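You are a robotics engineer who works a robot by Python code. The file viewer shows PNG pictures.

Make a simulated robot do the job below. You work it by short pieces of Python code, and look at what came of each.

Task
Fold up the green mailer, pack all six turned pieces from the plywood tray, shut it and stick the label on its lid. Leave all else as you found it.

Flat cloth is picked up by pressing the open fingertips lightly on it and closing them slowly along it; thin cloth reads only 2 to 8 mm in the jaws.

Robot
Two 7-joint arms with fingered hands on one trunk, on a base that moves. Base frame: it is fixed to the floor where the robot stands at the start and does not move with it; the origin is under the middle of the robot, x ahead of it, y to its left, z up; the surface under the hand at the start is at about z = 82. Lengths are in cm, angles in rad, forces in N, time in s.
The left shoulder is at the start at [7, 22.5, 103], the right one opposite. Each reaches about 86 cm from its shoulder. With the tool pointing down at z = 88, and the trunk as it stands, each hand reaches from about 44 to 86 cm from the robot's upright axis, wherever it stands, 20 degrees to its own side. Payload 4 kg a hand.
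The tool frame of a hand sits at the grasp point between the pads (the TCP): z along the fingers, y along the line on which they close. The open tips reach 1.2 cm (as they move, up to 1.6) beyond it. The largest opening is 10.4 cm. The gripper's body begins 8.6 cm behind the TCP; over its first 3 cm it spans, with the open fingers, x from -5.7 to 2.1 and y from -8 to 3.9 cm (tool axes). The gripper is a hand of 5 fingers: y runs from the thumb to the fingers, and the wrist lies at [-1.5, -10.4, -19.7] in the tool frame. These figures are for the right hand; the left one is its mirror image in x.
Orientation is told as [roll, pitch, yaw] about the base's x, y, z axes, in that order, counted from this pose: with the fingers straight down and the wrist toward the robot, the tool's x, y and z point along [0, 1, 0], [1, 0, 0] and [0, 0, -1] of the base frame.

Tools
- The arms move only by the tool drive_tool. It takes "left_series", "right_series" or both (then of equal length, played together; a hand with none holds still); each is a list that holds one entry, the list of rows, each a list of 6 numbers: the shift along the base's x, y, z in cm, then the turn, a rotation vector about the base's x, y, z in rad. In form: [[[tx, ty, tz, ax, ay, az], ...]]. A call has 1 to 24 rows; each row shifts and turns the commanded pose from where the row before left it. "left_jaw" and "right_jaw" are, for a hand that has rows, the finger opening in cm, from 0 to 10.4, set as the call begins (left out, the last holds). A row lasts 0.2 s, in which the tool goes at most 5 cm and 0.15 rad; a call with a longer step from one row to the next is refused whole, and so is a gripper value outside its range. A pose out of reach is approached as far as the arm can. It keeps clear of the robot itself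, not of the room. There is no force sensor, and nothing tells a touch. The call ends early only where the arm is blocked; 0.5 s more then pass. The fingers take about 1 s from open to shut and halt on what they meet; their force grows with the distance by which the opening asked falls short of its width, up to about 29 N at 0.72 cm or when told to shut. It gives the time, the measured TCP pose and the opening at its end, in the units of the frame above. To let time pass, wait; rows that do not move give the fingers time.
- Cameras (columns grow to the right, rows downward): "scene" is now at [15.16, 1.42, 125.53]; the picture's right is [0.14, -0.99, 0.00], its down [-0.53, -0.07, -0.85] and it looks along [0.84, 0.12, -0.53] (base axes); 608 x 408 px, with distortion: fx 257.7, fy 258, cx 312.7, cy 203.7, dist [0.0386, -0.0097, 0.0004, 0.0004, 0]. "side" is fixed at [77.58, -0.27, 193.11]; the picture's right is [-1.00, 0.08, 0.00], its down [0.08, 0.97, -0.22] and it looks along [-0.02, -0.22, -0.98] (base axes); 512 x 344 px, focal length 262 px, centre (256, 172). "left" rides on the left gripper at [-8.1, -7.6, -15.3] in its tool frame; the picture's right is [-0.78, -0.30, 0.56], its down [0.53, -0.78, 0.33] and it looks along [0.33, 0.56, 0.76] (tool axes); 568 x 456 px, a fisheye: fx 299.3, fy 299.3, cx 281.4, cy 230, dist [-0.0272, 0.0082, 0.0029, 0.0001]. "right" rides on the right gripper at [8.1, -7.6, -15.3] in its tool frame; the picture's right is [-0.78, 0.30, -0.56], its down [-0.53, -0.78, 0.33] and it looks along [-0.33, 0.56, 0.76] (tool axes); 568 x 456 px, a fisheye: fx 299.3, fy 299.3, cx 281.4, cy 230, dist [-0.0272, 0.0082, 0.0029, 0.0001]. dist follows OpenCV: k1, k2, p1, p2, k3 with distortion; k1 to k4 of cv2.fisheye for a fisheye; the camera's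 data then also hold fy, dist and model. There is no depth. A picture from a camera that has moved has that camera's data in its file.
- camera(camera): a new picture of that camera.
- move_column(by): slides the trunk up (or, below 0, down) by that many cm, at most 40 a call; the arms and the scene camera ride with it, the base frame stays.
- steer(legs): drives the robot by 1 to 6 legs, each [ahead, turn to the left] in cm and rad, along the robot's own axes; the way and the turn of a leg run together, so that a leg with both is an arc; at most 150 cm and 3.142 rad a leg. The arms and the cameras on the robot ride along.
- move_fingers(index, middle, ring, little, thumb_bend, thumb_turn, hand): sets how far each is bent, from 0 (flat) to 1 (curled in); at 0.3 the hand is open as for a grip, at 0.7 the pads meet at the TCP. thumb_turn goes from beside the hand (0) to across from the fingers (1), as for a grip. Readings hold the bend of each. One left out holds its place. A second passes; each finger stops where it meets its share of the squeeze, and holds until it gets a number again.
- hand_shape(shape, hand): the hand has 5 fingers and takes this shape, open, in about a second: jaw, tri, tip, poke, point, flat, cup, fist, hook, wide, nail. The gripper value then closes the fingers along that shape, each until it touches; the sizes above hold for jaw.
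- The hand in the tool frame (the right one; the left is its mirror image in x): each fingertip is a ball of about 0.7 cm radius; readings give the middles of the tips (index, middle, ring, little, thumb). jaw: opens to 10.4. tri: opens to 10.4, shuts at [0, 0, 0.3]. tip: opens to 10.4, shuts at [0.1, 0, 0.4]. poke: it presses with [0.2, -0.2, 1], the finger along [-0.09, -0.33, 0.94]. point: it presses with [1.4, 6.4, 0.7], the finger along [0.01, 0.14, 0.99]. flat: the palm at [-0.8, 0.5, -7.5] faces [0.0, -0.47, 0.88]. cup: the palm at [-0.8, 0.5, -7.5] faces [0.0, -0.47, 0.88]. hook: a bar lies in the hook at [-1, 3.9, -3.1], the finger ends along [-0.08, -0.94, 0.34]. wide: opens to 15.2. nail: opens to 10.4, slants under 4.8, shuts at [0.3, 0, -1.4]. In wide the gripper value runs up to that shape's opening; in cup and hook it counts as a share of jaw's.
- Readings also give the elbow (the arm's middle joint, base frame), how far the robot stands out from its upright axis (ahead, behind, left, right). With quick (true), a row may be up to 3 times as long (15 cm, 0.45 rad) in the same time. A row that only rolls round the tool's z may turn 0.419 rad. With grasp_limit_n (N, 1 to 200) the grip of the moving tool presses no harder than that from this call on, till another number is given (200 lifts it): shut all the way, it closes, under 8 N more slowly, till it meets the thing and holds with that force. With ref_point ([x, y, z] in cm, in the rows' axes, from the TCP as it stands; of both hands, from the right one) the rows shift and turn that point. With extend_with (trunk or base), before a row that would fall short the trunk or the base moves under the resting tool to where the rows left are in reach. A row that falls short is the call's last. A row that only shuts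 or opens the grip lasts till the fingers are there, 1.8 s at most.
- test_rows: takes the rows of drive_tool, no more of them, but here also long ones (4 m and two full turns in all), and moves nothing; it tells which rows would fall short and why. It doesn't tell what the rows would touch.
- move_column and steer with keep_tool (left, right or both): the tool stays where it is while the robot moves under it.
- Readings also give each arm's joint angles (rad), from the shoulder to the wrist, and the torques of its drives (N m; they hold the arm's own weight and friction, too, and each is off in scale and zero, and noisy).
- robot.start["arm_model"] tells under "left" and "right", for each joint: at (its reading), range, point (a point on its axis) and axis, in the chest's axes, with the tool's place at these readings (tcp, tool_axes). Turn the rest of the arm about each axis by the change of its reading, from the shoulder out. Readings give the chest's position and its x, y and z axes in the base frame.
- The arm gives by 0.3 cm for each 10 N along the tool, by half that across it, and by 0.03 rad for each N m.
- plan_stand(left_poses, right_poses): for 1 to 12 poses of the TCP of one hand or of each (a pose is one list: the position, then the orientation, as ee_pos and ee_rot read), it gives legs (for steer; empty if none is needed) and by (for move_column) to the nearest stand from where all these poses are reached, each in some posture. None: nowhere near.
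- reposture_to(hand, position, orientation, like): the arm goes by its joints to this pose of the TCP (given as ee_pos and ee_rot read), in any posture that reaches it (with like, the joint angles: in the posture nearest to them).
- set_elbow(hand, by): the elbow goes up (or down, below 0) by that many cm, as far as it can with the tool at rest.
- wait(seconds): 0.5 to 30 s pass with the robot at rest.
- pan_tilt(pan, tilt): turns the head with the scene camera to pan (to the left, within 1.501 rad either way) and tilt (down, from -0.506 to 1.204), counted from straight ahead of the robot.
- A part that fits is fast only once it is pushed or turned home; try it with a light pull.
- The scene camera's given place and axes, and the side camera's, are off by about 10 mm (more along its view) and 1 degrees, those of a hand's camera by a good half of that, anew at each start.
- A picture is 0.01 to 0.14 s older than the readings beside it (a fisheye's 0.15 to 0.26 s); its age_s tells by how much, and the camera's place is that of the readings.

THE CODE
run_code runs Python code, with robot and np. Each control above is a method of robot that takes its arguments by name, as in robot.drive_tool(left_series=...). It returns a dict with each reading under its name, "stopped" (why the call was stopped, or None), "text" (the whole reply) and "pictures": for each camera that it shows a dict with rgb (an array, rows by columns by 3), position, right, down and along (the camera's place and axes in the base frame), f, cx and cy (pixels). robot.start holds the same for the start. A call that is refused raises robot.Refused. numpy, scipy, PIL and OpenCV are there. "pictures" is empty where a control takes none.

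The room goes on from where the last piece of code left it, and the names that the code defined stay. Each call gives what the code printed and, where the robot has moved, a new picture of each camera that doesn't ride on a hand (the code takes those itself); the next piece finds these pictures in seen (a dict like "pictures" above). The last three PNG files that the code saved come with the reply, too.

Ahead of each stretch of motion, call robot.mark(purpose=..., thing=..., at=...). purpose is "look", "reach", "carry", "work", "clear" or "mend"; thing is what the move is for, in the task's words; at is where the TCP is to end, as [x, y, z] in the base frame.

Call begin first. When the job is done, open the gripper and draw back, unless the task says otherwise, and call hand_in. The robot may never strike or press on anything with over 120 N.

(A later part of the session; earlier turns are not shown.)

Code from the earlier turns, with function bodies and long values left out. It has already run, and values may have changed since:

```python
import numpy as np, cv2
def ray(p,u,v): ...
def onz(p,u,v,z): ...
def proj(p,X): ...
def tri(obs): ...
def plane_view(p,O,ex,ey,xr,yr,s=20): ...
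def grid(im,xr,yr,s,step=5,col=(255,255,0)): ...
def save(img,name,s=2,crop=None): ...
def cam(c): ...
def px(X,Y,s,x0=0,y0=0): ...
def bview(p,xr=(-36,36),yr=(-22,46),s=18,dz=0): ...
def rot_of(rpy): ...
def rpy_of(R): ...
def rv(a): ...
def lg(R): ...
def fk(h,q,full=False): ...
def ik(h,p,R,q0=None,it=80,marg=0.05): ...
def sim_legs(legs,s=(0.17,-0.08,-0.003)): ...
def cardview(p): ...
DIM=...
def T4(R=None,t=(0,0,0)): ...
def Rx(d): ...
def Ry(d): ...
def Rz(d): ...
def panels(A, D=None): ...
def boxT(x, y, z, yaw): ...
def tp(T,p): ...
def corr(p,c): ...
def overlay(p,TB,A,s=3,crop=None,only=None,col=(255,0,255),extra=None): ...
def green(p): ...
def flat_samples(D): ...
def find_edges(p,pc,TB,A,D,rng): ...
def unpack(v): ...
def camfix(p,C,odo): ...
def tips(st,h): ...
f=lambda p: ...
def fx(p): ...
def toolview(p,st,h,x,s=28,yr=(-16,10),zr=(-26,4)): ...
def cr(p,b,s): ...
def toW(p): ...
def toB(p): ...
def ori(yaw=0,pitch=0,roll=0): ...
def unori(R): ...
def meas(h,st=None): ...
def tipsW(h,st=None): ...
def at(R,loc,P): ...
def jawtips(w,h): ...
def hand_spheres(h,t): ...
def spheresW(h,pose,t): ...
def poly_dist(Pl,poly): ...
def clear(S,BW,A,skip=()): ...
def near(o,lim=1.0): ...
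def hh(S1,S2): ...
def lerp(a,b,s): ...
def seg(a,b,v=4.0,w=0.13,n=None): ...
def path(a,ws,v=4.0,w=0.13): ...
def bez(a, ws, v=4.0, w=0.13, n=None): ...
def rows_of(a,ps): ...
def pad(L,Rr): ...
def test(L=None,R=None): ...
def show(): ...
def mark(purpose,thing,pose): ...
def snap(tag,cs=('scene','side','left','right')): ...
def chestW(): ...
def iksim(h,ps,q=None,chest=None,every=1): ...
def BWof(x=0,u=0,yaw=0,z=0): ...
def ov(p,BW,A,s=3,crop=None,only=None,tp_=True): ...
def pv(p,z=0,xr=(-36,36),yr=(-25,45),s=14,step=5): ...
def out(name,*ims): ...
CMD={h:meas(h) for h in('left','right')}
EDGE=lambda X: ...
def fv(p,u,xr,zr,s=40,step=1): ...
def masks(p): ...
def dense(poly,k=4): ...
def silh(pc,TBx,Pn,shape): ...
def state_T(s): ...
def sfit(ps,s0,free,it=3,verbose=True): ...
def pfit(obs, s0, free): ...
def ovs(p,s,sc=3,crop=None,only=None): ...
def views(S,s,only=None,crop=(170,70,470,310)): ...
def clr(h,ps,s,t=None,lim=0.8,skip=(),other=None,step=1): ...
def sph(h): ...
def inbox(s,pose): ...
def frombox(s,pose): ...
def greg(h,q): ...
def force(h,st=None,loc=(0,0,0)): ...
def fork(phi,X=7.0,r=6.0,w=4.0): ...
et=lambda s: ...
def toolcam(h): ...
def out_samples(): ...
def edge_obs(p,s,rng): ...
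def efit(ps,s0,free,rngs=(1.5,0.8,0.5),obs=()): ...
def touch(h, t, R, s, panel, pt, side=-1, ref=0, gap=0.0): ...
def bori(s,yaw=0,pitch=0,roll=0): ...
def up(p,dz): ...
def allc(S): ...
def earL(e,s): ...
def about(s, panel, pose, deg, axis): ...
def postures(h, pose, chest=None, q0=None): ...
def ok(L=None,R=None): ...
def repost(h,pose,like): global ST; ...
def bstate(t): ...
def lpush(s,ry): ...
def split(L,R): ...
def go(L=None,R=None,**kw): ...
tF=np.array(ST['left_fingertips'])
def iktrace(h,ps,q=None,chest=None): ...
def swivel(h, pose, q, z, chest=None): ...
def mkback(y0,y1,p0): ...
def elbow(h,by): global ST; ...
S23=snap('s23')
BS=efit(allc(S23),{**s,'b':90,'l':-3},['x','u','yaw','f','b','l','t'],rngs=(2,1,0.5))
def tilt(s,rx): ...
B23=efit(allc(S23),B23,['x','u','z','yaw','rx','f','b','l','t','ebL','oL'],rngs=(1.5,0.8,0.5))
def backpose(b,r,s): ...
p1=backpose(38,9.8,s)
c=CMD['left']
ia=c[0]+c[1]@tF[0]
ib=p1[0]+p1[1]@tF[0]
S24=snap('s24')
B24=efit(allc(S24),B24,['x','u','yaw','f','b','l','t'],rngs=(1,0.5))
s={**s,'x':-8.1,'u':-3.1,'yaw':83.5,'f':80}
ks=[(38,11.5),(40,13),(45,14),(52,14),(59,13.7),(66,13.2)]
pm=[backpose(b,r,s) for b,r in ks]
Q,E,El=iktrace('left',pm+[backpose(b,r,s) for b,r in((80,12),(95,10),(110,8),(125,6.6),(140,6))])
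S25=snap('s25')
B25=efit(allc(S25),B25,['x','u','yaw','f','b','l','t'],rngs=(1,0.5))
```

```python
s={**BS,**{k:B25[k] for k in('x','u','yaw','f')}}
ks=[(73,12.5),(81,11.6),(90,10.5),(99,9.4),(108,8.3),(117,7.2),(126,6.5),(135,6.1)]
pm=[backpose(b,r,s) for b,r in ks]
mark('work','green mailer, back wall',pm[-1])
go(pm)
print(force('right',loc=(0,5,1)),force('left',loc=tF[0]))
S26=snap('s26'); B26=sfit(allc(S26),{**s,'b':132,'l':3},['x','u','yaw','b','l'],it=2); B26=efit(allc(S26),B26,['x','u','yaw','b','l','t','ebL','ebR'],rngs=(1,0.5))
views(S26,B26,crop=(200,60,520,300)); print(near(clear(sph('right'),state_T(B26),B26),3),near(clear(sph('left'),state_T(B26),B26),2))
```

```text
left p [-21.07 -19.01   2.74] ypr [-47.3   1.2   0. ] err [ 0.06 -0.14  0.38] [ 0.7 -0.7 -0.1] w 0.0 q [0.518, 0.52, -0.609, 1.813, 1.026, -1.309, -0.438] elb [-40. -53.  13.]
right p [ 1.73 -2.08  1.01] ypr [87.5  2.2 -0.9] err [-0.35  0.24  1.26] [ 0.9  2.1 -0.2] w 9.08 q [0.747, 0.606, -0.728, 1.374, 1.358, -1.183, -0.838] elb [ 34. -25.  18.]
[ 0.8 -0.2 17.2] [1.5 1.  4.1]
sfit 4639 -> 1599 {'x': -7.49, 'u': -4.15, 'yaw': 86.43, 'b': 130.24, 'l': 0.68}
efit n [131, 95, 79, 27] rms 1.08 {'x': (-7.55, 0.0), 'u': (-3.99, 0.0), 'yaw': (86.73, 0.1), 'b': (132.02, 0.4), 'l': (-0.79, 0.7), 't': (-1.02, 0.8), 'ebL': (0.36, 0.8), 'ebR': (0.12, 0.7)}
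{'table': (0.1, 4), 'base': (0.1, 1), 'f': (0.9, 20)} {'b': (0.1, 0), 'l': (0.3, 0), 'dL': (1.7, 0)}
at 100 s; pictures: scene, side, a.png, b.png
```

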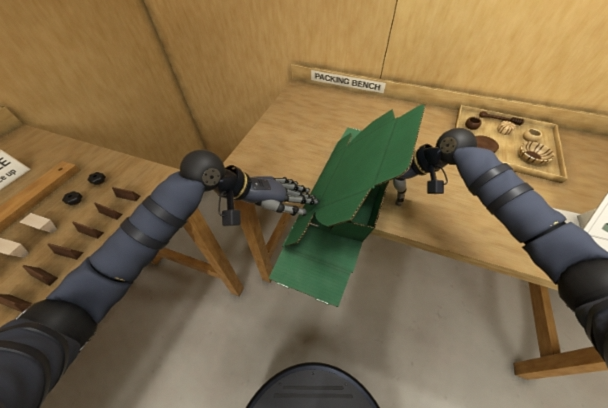

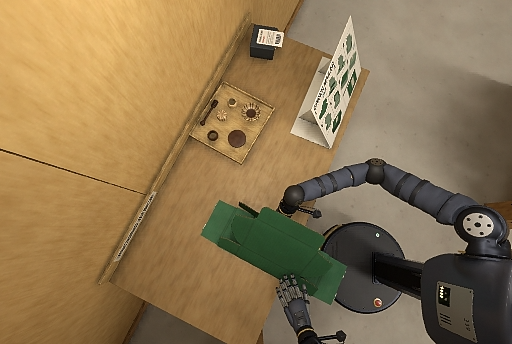

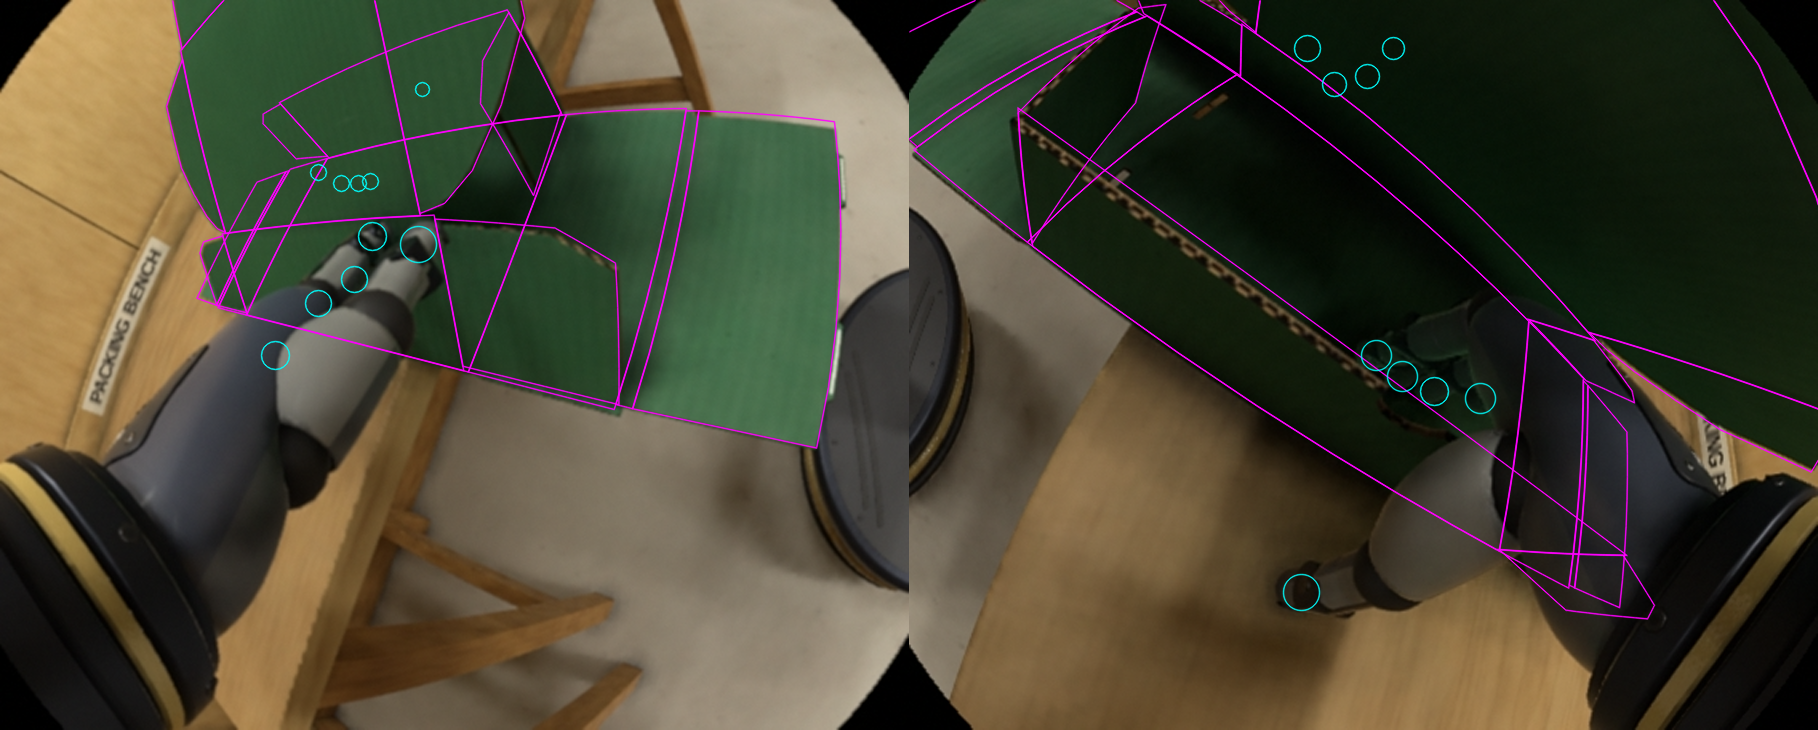

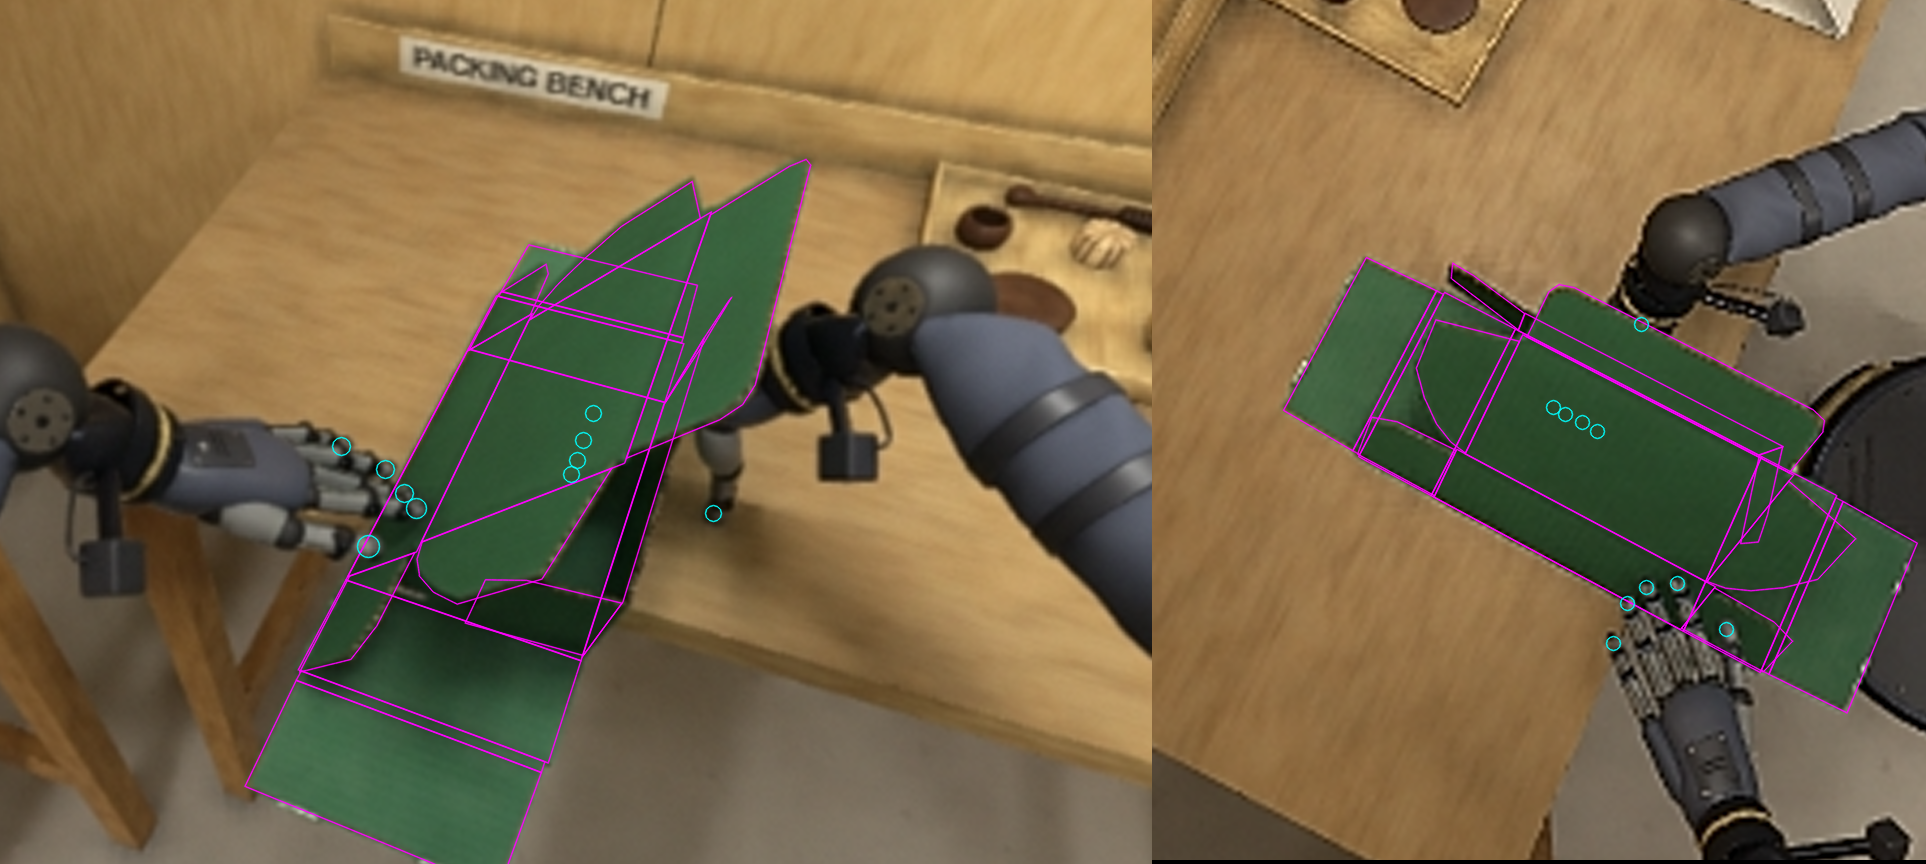

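```python
s={**s,**{k:B26[k] for k in('x','u','yaw')}}
pm=[backpose(b,5.9,s) for b in(141,146,151)]
go(pm)
print(force('right',loc=(0,5,1)),force('left',loc=tF[0]))
S27=snap('s27'); B27=sfit(allc(S27),{**B26,'b':145,'l':-5},['b','l','t'],it=2); B27=efit(allc(S27),B27,['x','u','yaw','b','l','t','ebL','ebR'],rngs=(1,0.5))
views(S27,B27,crop=(200,60,520,300)); print(near(clear(sph('right'),state_T(B27),B27),3),near(clear(sph('left'),state_T(B27),B27),2))
```

```text
left p [-20.03 -19.61   2.31] ypr [-45.9   0.    0.2] err [-0.13 -0.12  0.7 ] [ 1.5 -1.3  0.4] w 9.58 q [0.51, 0.506, -0.632, 1.84, 0.974, -1.321, -0.38] elb [-39. -53.  13.]
right p [ 1.69 -2.3   0.98] ypr [87.5  2.4 -0.9] err [-0.38  0.02  1.23] [ 1.   2.4 -0.2] w 9.53 q [0.744, 0.607, -0.726, 1.375, 1.361, -1.18, -0.841] elb [ 34. -25.  18.]
[ 1.   0.3 17.5] [-5.5 -2.   9. ]
sfit 2637 -> 1884 {'b': 140.6, 'l': -1.46, 't': -1.92}
efit n [122, 89, 84, 17] rms 1.32 {'x': (-7.6, 0.0), 'u': (-3.93, 0.0), 'yaw': (86.82, 0.1), 'b': (140.69, 0.5), 'l': (-1.05, 0.8), 't': (-0.93, 1.0), 'ebL': (-6.79, 0.8), 'ebR': (-6.95, 0.4)}
{'t': (-0.3, 21), 'base': (-0.0, 1), 'table': (0.1, 4), 'f': (0.9, 20), 'l': (1.2, 20)} {'b': (-0.0, 1), 'l': (1.0, 0), 'ebL': (1.6, 4), 'dL': (1.9, 0)}
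at 101 s; pictures: scene, side, a.png, b.png
```

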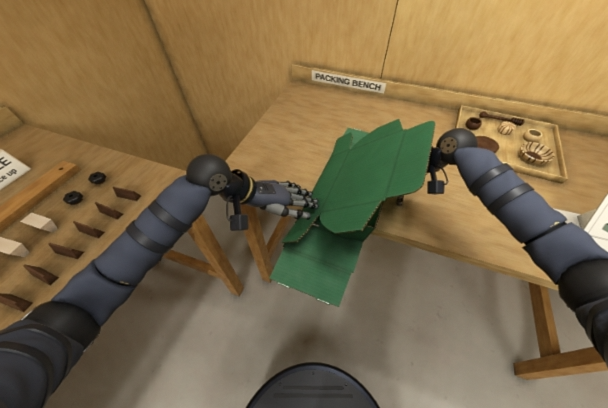

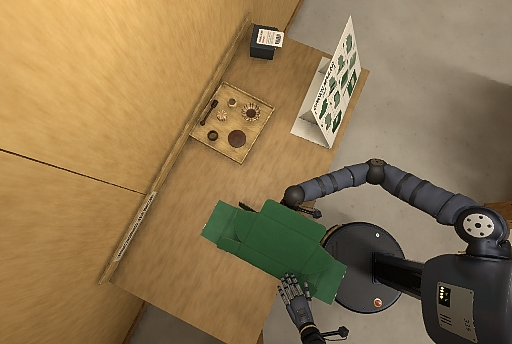

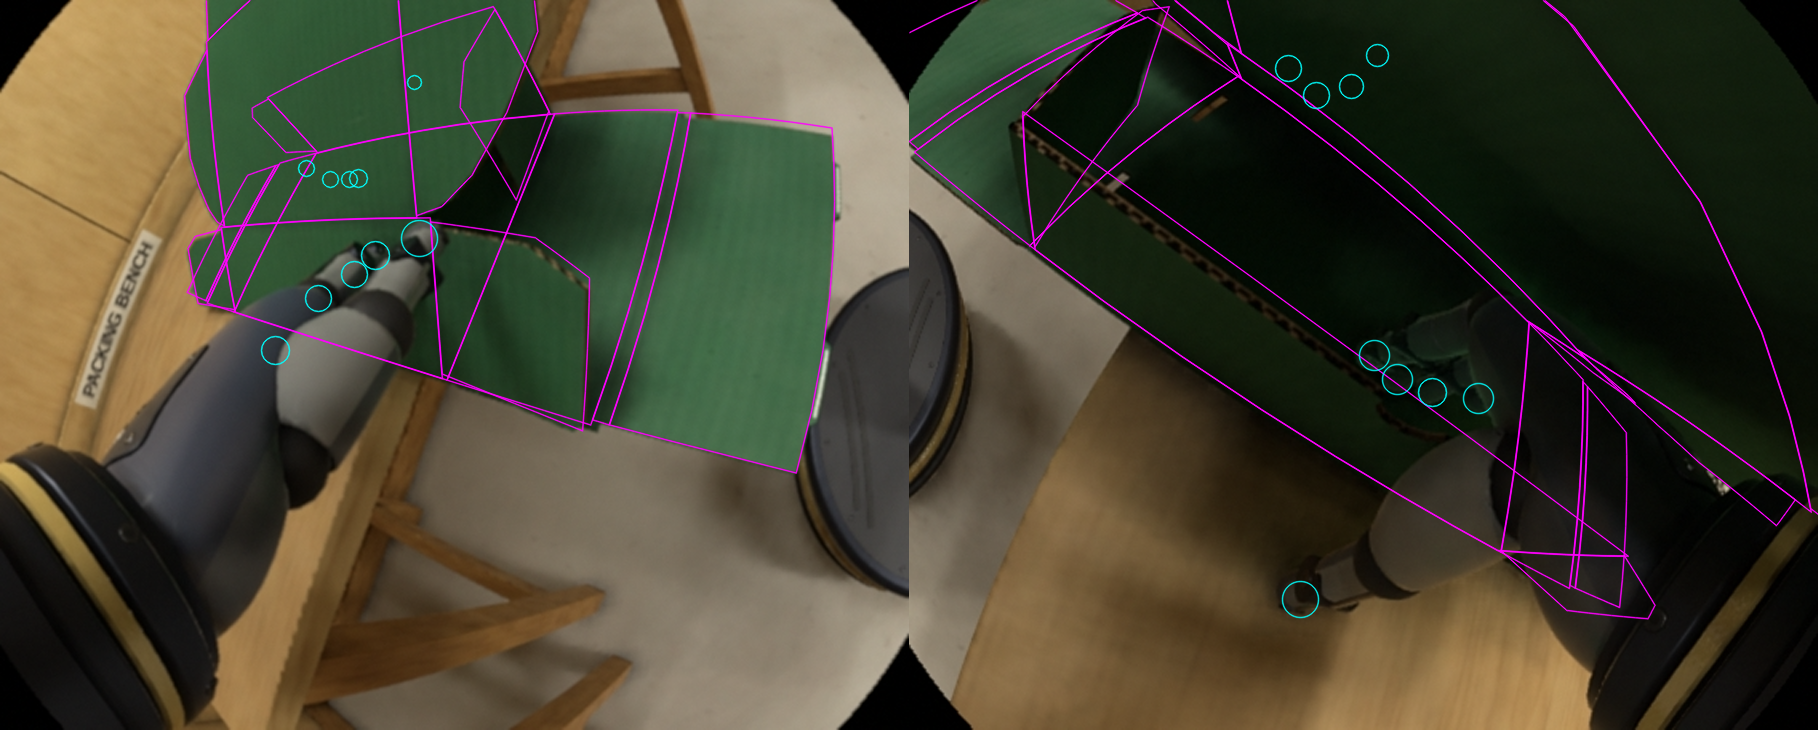

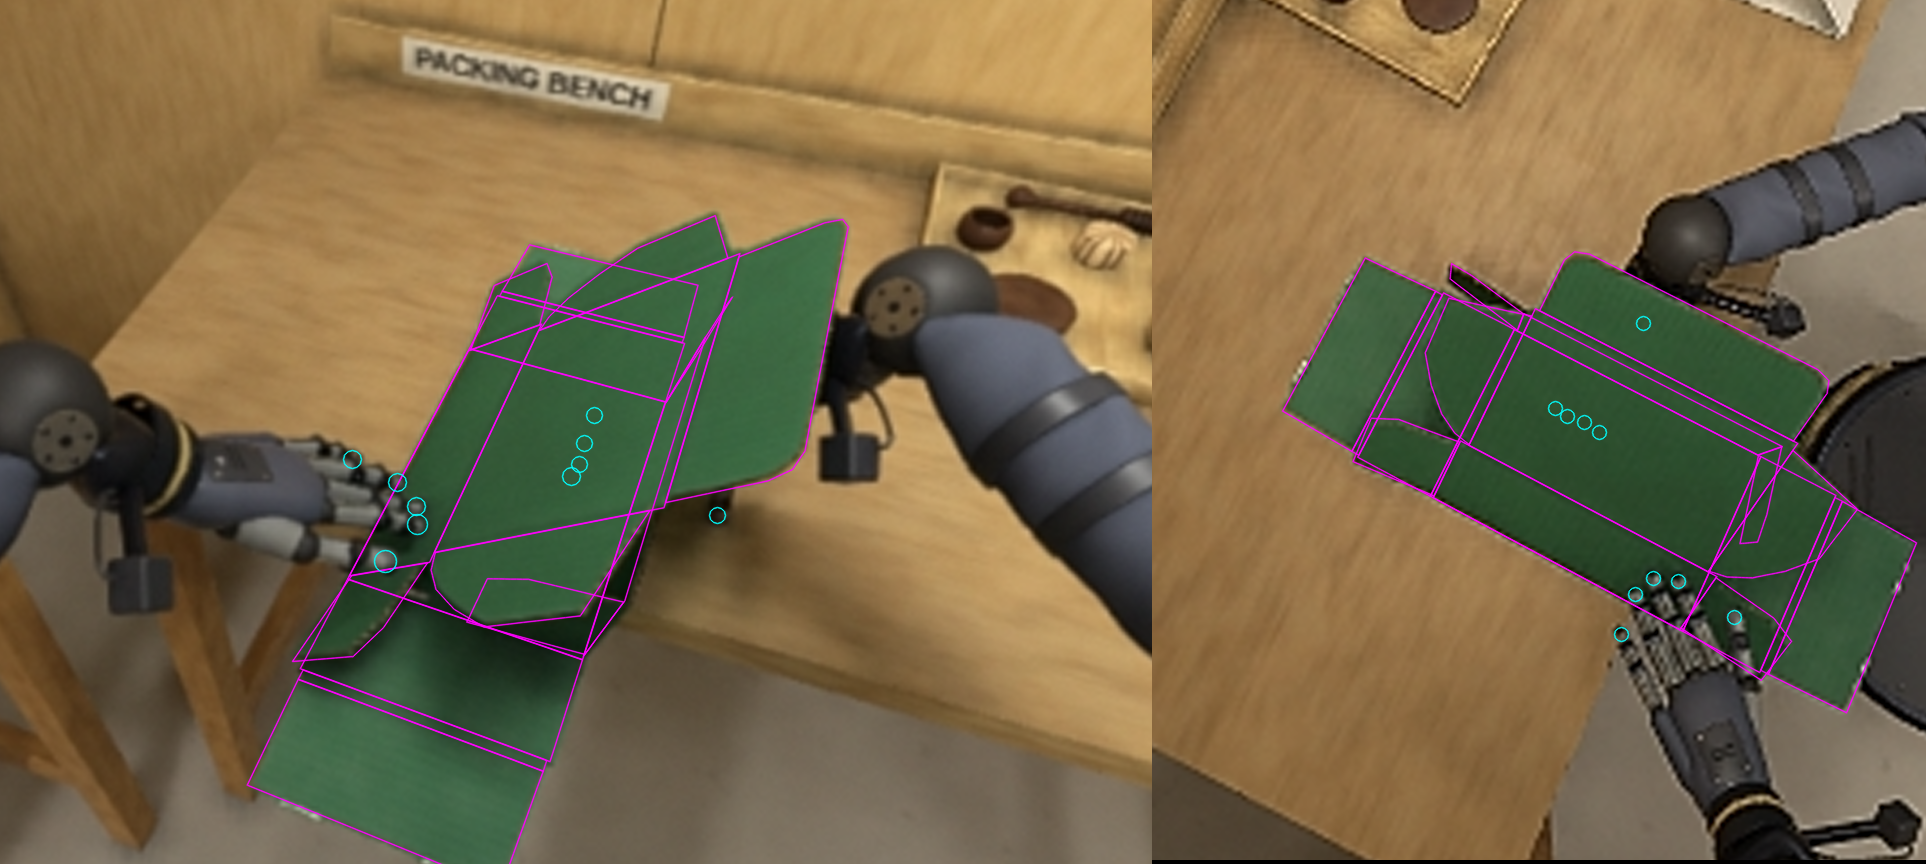

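```python
pm=[backpose(b,6.0,s) for b in(140,130,119,108,98,89,81,74,67,60)]
mark('clear','green mailer, back wall',pm[-1])
go(pm)
print(force('right',loc=(0,5,1)),force('left',loc=tF[0]))
S28=snap('s28'); B28=sfit(allc(S28),{**B27,'b':76,'l':-1},['b','l','t'],it=2); B28=efit(allc(S28),B28,['x','u','yaw','f','b','l','t','ebL','ebR','oL'],rngs=(1,0.5))
views(S28,B28,crop=(190,40,510,280)); print(near(clear(sph('left'),state_T(B28),B28),2))
```

```text
left p [-26.82 -18.29  -1.22] ypr [-42.   22.1   0.3] err [-0.12 -0.02  0.03] [0.3 0.1 0.1] w 9.58 q [0.248, 0.588, -0.367, 1.674, 1.382, -0.932, -0.908] elb [-39. -61.  11.]
right p [ 1.75 -2.18  0.94] ypr [87.5  2.5 -0.9] err [-0.33  0.14  1.19] [ 1.   2.4 -0.2] w 9.24 q [0.744, 0.609, -0.724, 1.375, 1.363, -1.182, -0.843] elb [ 33. -25.  18.]
[ 1.8 -0.6 17.9] [-0.3 -0.1 -0.7]
sfit 24114 -> 2994 {'b': 60.68, 'l': -0.06, 't': 3.45}
efit n [117, 89, 105, 45] rms 1.06 {'x': (-7.5, 0.0), 'u': (-3.81, 0.0), 'yaw': (86.79, 0.1), 'f': (80.1, 0.3), 'b': (61.34, 0.4), 'l': (-0.46, 0.5), 't': (-0.7, 0.7), 'ebL': (-3.19, 0.8), 'ebR': (-0.7, 0.4), 'oL': (-1.21, 0.2)}
{'b': (0.3, 0), 'ebL': (0.4, 4), 'l': (1.1, 10), 'dL': (1.2, 10)}
at 104 s; pictures: scene, side, a.png, b.png
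```

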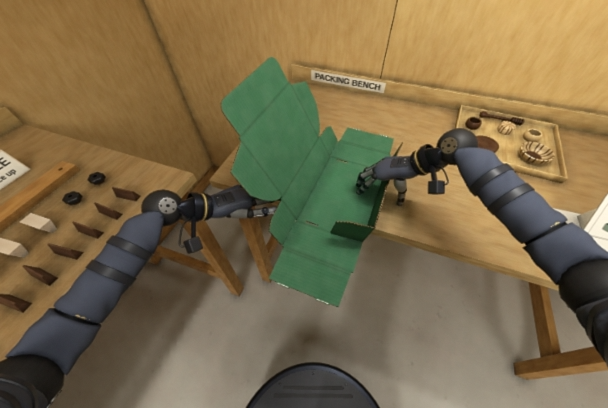

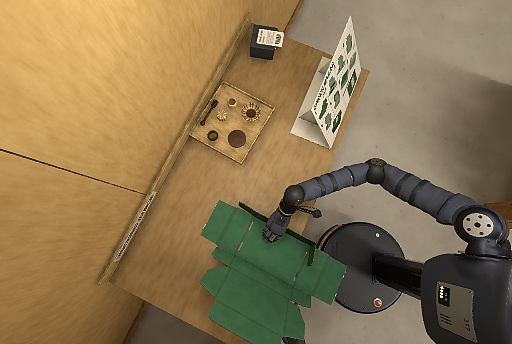

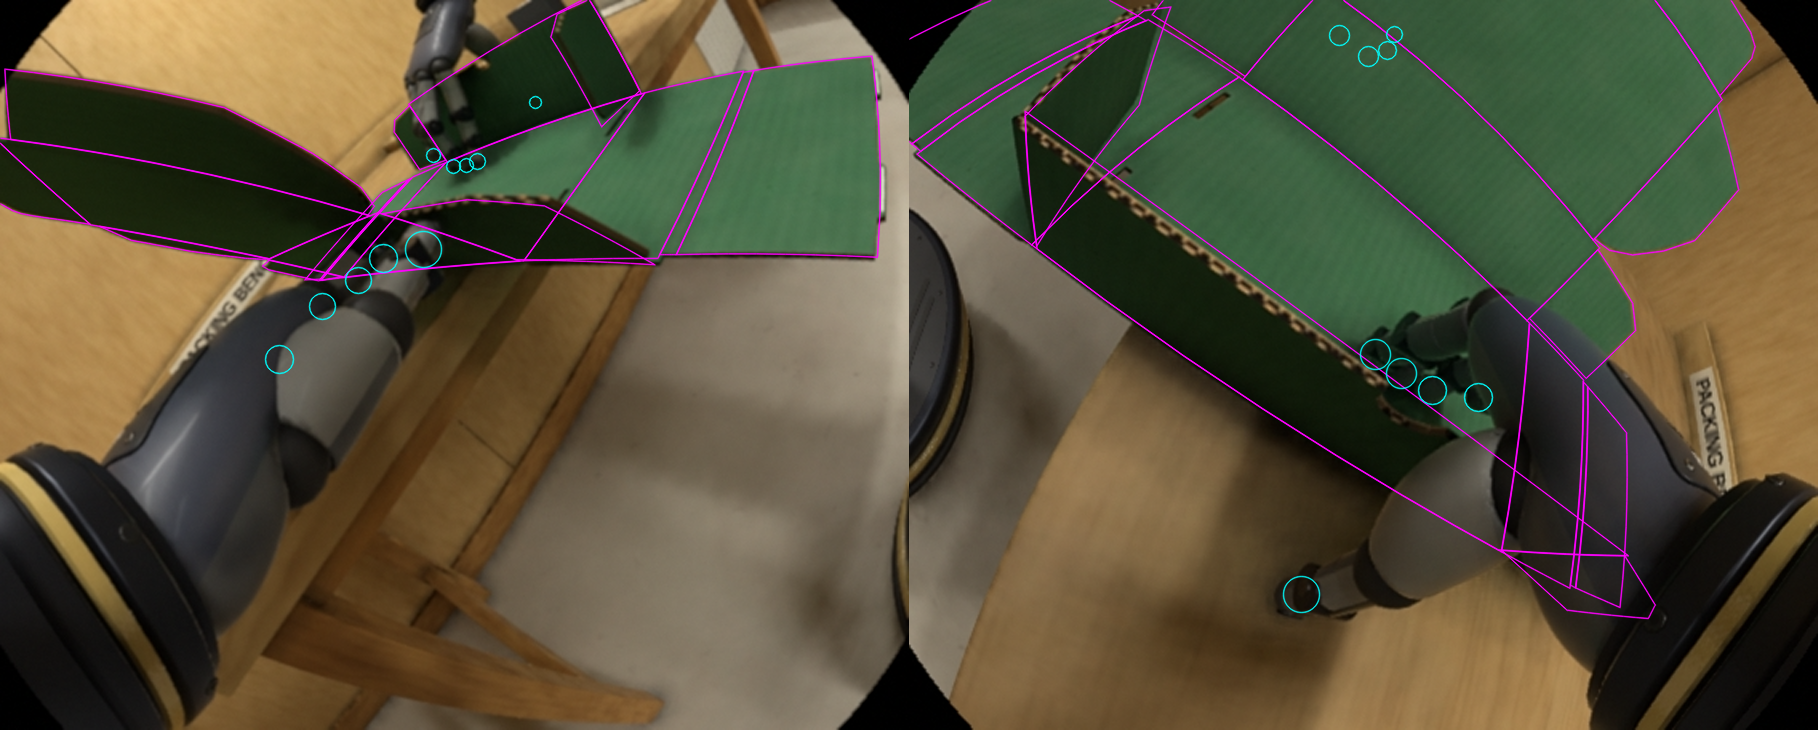

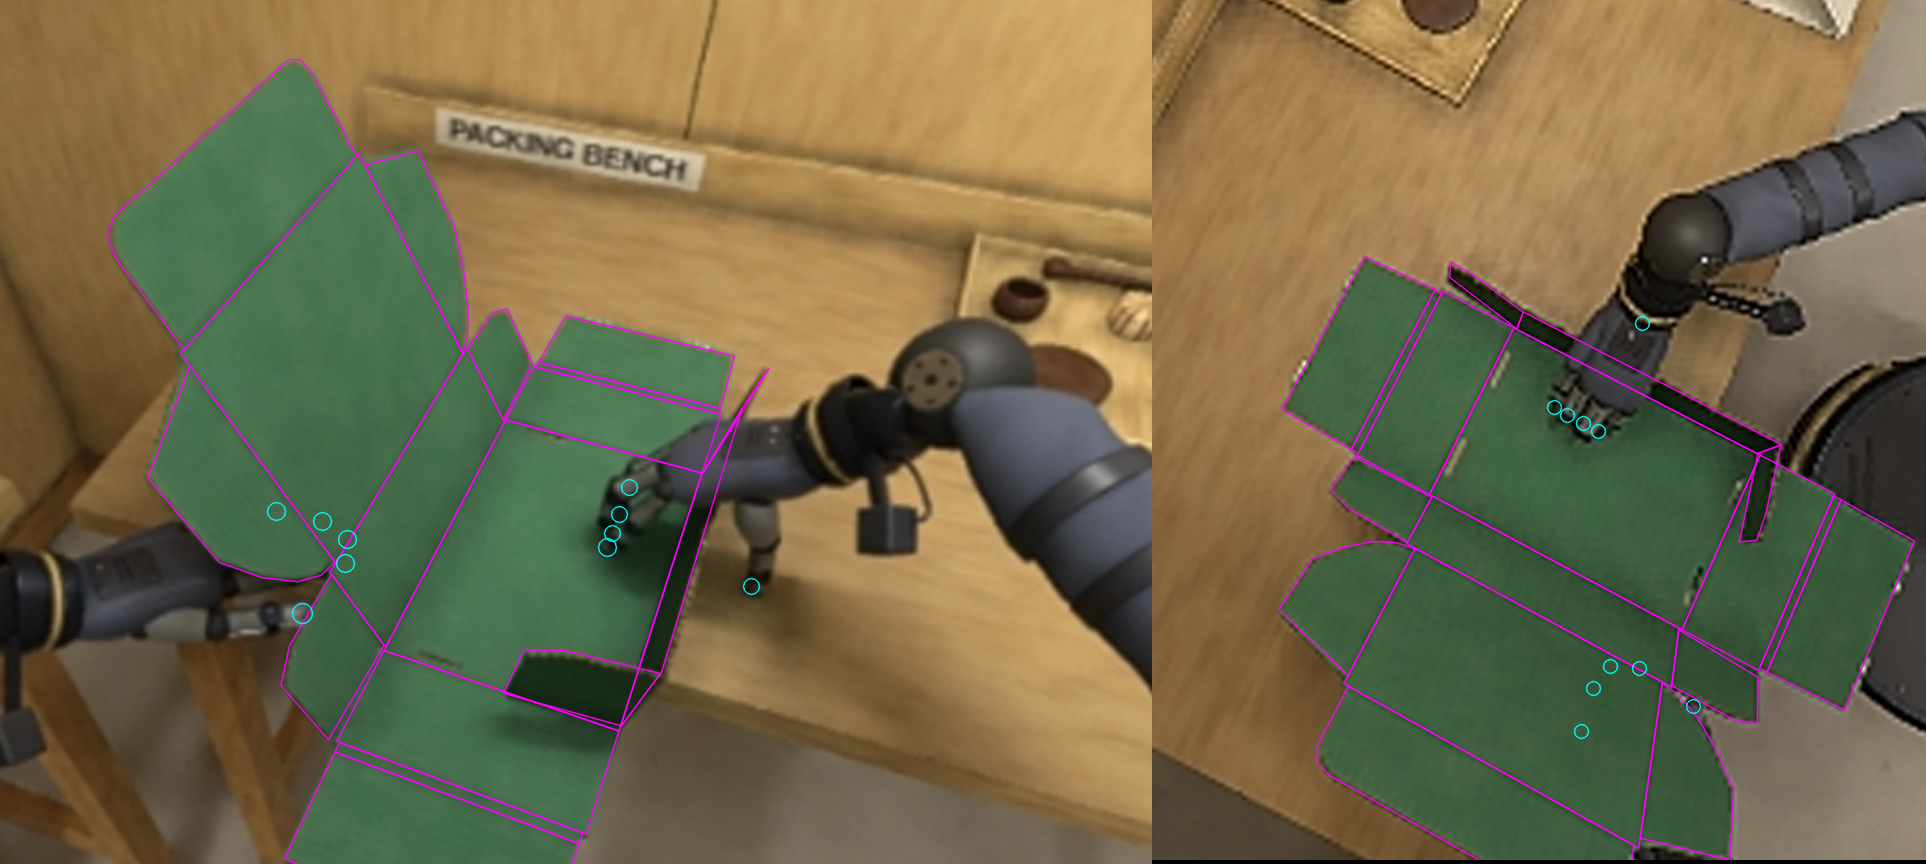

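```python
BS={**B28,'ebL':0,'ebR':0,'oL':-1,'l':0,'t':0}; s=dict(BS)
t55=jawtips(5.5,'left')
def earB(b,e,r,h,s,t=t55,psi=-10,roll=-62):
    return touch('left',t,bori(s,psi,0,roll),{**s,'b':b,'ebL':e},'ebL',(-r,h),ref=4)
ks=[(58,0,5.3,4.0),(70,0,5.3,4.0),(82,2,5.3,4.0),(88,12,5.3,4.0),(90,28,5.2,4.0),(90,45,5.0,4.0),(90,62,4.8,4.0),(90,78,4.6,4.0),(89,94,4.5,4.0),(88,108,4.7,4.1),(87,122,5.0,4.2)]
pe=[earB(*k,s) for k in ks]; SR=sph('right')
for k,p in zip(ks,pe):
    S=spheresW('left',p,t55); print(k[:2],frombox(s,(p[0]+p[1]@t55[4],p[1]))[0].round(1),frombox(s,(p[0]+p[1]@t55[0],p[1]))[0].round(1),near(clear(S,state_T(s),{**s,'b':k[0],'ebL':k[1]}),1.3),hh(S,SR)[0])
t32=jawtips(3.3,'left'); pq=earB(88,152,5.8,4.2,s,t32); S=spheresW('left',pq,t32); print(frombox(s,pq)[0],frombox(s,pe[-1])[0],near(clear(S,state_T(s),{**s,'b':88,'ebL':152}),1.5))
c=CMD['left']; fw=c[1]@np.array([0,0.77,0.64])
E0=earB(46,0,5.3,4.0,s); Rb=state_T(s)[:3,:3]; E1=(E0[0]+Rb@np.array([-8,2,2.0]),E0[1])
w1=(c[0]+Rb@np.array([-7.5,8,-1.0]),c[1])
pa=seg(c,(c[0]+Rb@np.array([-0.5,2.2,-1.0]),c[1]),n=2); pa+=seg(pa[-1],w1,v=3.5); pb_=seg(w1,E1,v=3)
print('out'); clr('left',pa,{**s,'b':52},tF,lim=1.5); print('turn'); clr('left',pb_,{**s,'b':52},t55,lim=2.5); clr('left',pb_,{**s,'b':52},tF,lim=2.5)
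Q,E,El=iktrace('left',pa+pb_+seg(E1,E0)+pe+[pq]); print(E.max(),Q[::3].round(1),El[::3].round(0))
```

```text
(58, 0) [-18.   12.7   2.1] [-16.4  19.5   2.6] {'ebL': (-0.0, 14)} 24.1
(70, 0) [-18.   11.9   3.1] [-16.4  18.7   3.5] {'ebL': (-0.0, 14)} 23.6
(82, 2) [-18.1  10.6   3.8] [-16.5  17.4   4.2] {'ebL': (-0.0, 14)} 23.0
(88, 12) [-18.1   8.8   4. ] [-16.6  15.6   4.5] {'ebL': (-0.0, 14)} 22.1
(90, 28) [-17.7   7.    4. ] [-16.2  13.8   4.5] {'ebL': (-0.0, 4)} 20.8
(90, 45) [-16.9   5.7   4. ] [-15.3  12.6   4.5] {'ebL': (-0.0, 4)} 19.4
(90, 62) [-15.8   4.8   4. ] [-14.2  11.6   4.5] {'ebL': (-0.0, 4)} 18.0
(90, 78) [-14.6   4.3   4. ] [-13.   11.1   4.5] {'ebL': (-0.0, 4)} 16.7
(89, 94) [-13.3   4.1   4.1] [-11.8  10.9   4.6] {'ebL': (-0.0, 4), 'b': (1.3, 0)} 15.5
(88, 108) [-12.2   4.    4.3] [-10.6  10.8   4.7] {'ebL': (-0.0, 4), 'b': (1.0, 0)} 14.5
(87, 122) [-15.1   1.5   4.6] [-13.5   8.3   5.1] {'ebL': (-0.0, 0), 'b': (0.2, 0), 'oL': (1.1, 3)} 15.9
[-10.733   2.313   4.667] [-14.722   5.009   4.733] {'efL': (-0.4, 14), 'ebL': (-0.0, 11), 'b': (0.3, 11), 'oL': (0.9, 3), 'base': (0.9, 3)}
out
  left 0 [-27.8 -18.5  -1.7] {'b': (0.3, 0), 'ebL': (0.5, 4), 'l': (0.7, 10), 'dL': (0.8, 10)} 
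  left 1 [-28.9 -18.6  -2.2] {'b': (1.5, 0)} 
turn
0.0047675127331643545 [[ 0.3  0.6 -0.4  1.6  1.4 -0.9 -0.9]
 [ 0.1  0.7 -0.2  1.7  1.6 -1.  -1.1]
 [-0.1  0.7 -0.1  1.7  1.7 -0.8 -1. ]
 [-0.2  0.6 -0.   1.9  1.6 -0.6 -0.7]
 [-0.4  0.5  0.   2.   1.3 -0.4 -0.2]
 [-0.5  0.1  0.2  2.1  0.8 -0.5  0.2]
 [-0.5 -0.3  0.2  2.2  0.6 -0.6  0.3]
 [-0.5 -0.4  0.1  2.2 -0.1 -0.5  1. ]
 [-0.4 -0.4 -0.   2.1 -0.4 -0.5  1.3]
 [-0.4 -0.4 -0.2  2.1 -0.6 -0.5  1.4]
 [-0.4 -0.4 -0.3  2.  -0.9 -0.6  1.7]
 [-0.3 -0.4 -0.3  1.9 -0.9 -0.7  1.8]] [[-40. -61.  11.]
 [-41. -66.  13.]
 [-40. -70.  12.]
 [-37. -74.  11.]
 [-33. -77.  10.]
 [-19. -77.   7.]
 [ -6. -73.   9.]
 [ -4. -72.  10.]
 [ -5. -68.   8.]
 [ -4. -70.   9.]
 [ -4. -69.   9.]
 [ -5. -66.   8.]]
at 104 s; pictures: none, as the robot has not moved
```

```python
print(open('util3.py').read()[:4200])
import inspect
print(BS); print(DIM)
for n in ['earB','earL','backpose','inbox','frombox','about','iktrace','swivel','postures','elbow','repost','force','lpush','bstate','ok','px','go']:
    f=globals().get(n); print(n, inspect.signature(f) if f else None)
S=snap('c3'); show(); views(S,BS)
out('c.png',cv2.resize(S['scene']['rgb'],None,fx=2.4,fy=2.4,interpolation=cv2.INTER_CUBIC))
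```

```text
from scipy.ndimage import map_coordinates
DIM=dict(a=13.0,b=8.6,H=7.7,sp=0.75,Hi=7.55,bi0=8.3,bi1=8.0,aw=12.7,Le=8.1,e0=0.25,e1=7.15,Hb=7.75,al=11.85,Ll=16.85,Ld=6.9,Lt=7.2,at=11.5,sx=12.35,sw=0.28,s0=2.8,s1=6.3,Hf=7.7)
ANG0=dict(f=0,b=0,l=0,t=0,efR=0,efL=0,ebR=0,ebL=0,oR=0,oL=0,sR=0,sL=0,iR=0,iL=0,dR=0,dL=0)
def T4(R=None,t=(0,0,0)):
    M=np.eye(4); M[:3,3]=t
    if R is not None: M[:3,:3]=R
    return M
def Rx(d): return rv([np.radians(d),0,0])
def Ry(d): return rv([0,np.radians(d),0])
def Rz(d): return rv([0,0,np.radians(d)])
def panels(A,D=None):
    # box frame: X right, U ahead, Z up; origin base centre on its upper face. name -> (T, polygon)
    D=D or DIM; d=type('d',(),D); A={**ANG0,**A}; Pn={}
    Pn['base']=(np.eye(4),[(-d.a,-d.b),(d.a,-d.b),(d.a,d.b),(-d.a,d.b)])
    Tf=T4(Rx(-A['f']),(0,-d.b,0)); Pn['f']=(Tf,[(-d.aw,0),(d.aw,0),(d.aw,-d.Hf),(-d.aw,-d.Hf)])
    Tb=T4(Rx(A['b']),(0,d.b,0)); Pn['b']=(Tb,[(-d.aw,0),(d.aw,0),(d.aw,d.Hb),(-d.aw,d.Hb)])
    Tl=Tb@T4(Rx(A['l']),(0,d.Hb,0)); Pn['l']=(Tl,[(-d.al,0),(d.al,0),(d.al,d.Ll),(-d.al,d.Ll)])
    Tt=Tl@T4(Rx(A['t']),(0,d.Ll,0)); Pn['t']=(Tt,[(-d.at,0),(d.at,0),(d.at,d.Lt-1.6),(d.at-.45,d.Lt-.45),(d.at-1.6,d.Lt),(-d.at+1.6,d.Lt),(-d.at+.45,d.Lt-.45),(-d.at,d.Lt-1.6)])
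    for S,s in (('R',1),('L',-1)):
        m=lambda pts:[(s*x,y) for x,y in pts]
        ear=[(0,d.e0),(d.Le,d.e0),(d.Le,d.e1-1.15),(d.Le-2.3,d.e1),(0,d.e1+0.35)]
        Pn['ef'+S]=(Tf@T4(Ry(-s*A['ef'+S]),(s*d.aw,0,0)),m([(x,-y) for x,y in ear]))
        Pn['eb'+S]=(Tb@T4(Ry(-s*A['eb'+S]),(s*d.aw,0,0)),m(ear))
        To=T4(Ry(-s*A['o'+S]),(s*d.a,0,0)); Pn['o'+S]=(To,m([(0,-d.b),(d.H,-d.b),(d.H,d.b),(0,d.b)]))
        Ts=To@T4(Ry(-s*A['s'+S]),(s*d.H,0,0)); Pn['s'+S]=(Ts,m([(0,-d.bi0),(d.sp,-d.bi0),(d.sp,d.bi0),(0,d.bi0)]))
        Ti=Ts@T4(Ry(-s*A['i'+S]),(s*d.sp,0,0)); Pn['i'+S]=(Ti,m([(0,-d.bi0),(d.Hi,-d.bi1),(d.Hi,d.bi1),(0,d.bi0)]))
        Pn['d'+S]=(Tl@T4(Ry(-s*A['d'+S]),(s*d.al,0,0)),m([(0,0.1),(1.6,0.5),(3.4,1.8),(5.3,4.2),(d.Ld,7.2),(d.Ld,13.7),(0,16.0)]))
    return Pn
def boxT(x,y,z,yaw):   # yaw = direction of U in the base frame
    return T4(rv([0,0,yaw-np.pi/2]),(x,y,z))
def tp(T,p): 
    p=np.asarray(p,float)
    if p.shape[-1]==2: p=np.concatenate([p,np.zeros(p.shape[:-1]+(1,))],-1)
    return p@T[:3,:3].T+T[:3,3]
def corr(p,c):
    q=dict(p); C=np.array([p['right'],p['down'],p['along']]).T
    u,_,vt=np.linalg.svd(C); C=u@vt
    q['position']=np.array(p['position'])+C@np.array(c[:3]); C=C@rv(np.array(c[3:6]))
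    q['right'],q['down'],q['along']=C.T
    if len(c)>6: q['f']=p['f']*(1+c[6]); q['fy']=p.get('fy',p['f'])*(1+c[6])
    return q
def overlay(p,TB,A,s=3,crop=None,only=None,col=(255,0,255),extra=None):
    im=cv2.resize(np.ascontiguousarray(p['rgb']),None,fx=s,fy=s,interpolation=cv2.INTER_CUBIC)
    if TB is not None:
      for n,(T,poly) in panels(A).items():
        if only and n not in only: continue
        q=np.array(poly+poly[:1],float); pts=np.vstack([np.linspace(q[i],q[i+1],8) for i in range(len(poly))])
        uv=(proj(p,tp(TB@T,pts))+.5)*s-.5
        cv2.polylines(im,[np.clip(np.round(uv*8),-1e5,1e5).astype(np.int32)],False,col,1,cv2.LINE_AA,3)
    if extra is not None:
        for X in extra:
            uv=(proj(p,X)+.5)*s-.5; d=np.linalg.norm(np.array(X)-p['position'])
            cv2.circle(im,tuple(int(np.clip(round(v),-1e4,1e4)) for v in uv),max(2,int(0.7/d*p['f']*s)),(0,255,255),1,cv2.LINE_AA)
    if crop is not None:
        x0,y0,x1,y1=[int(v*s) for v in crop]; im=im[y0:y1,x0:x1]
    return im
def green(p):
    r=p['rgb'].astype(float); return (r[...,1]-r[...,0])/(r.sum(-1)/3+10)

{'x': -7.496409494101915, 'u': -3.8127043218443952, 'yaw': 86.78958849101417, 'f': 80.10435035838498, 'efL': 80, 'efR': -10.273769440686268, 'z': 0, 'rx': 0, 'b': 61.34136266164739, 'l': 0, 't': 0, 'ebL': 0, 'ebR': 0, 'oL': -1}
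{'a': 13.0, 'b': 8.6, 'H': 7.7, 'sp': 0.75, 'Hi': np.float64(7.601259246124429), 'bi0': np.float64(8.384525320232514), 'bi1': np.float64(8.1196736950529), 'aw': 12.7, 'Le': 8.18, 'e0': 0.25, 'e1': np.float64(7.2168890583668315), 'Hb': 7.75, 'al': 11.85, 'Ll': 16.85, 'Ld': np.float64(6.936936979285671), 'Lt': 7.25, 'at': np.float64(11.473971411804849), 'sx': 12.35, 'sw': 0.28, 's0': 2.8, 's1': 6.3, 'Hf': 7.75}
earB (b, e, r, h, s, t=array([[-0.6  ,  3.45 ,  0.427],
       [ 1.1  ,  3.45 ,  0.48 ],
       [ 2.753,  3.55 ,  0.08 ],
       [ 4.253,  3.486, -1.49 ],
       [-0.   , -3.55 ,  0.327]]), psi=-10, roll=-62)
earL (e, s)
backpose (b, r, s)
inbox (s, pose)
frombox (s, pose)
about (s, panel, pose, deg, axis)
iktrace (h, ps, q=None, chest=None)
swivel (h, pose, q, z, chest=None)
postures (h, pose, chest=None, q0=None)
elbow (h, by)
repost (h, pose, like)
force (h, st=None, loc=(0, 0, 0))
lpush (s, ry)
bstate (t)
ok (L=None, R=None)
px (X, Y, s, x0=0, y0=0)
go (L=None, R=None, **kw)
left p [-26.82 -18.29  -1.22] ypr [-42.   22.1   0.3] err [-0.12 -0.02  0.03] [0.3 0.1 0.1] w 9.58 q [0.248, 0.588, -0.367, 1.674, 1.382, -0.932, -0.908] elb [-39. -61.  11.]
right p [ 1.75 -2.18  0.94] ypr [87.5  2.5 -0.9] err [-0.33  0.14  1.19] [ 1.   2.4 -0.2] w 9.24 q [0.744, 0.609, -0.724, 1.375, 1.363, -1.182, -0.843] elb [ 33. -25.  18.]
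at 104 s; pictures: a.png, b.png, c.png
```

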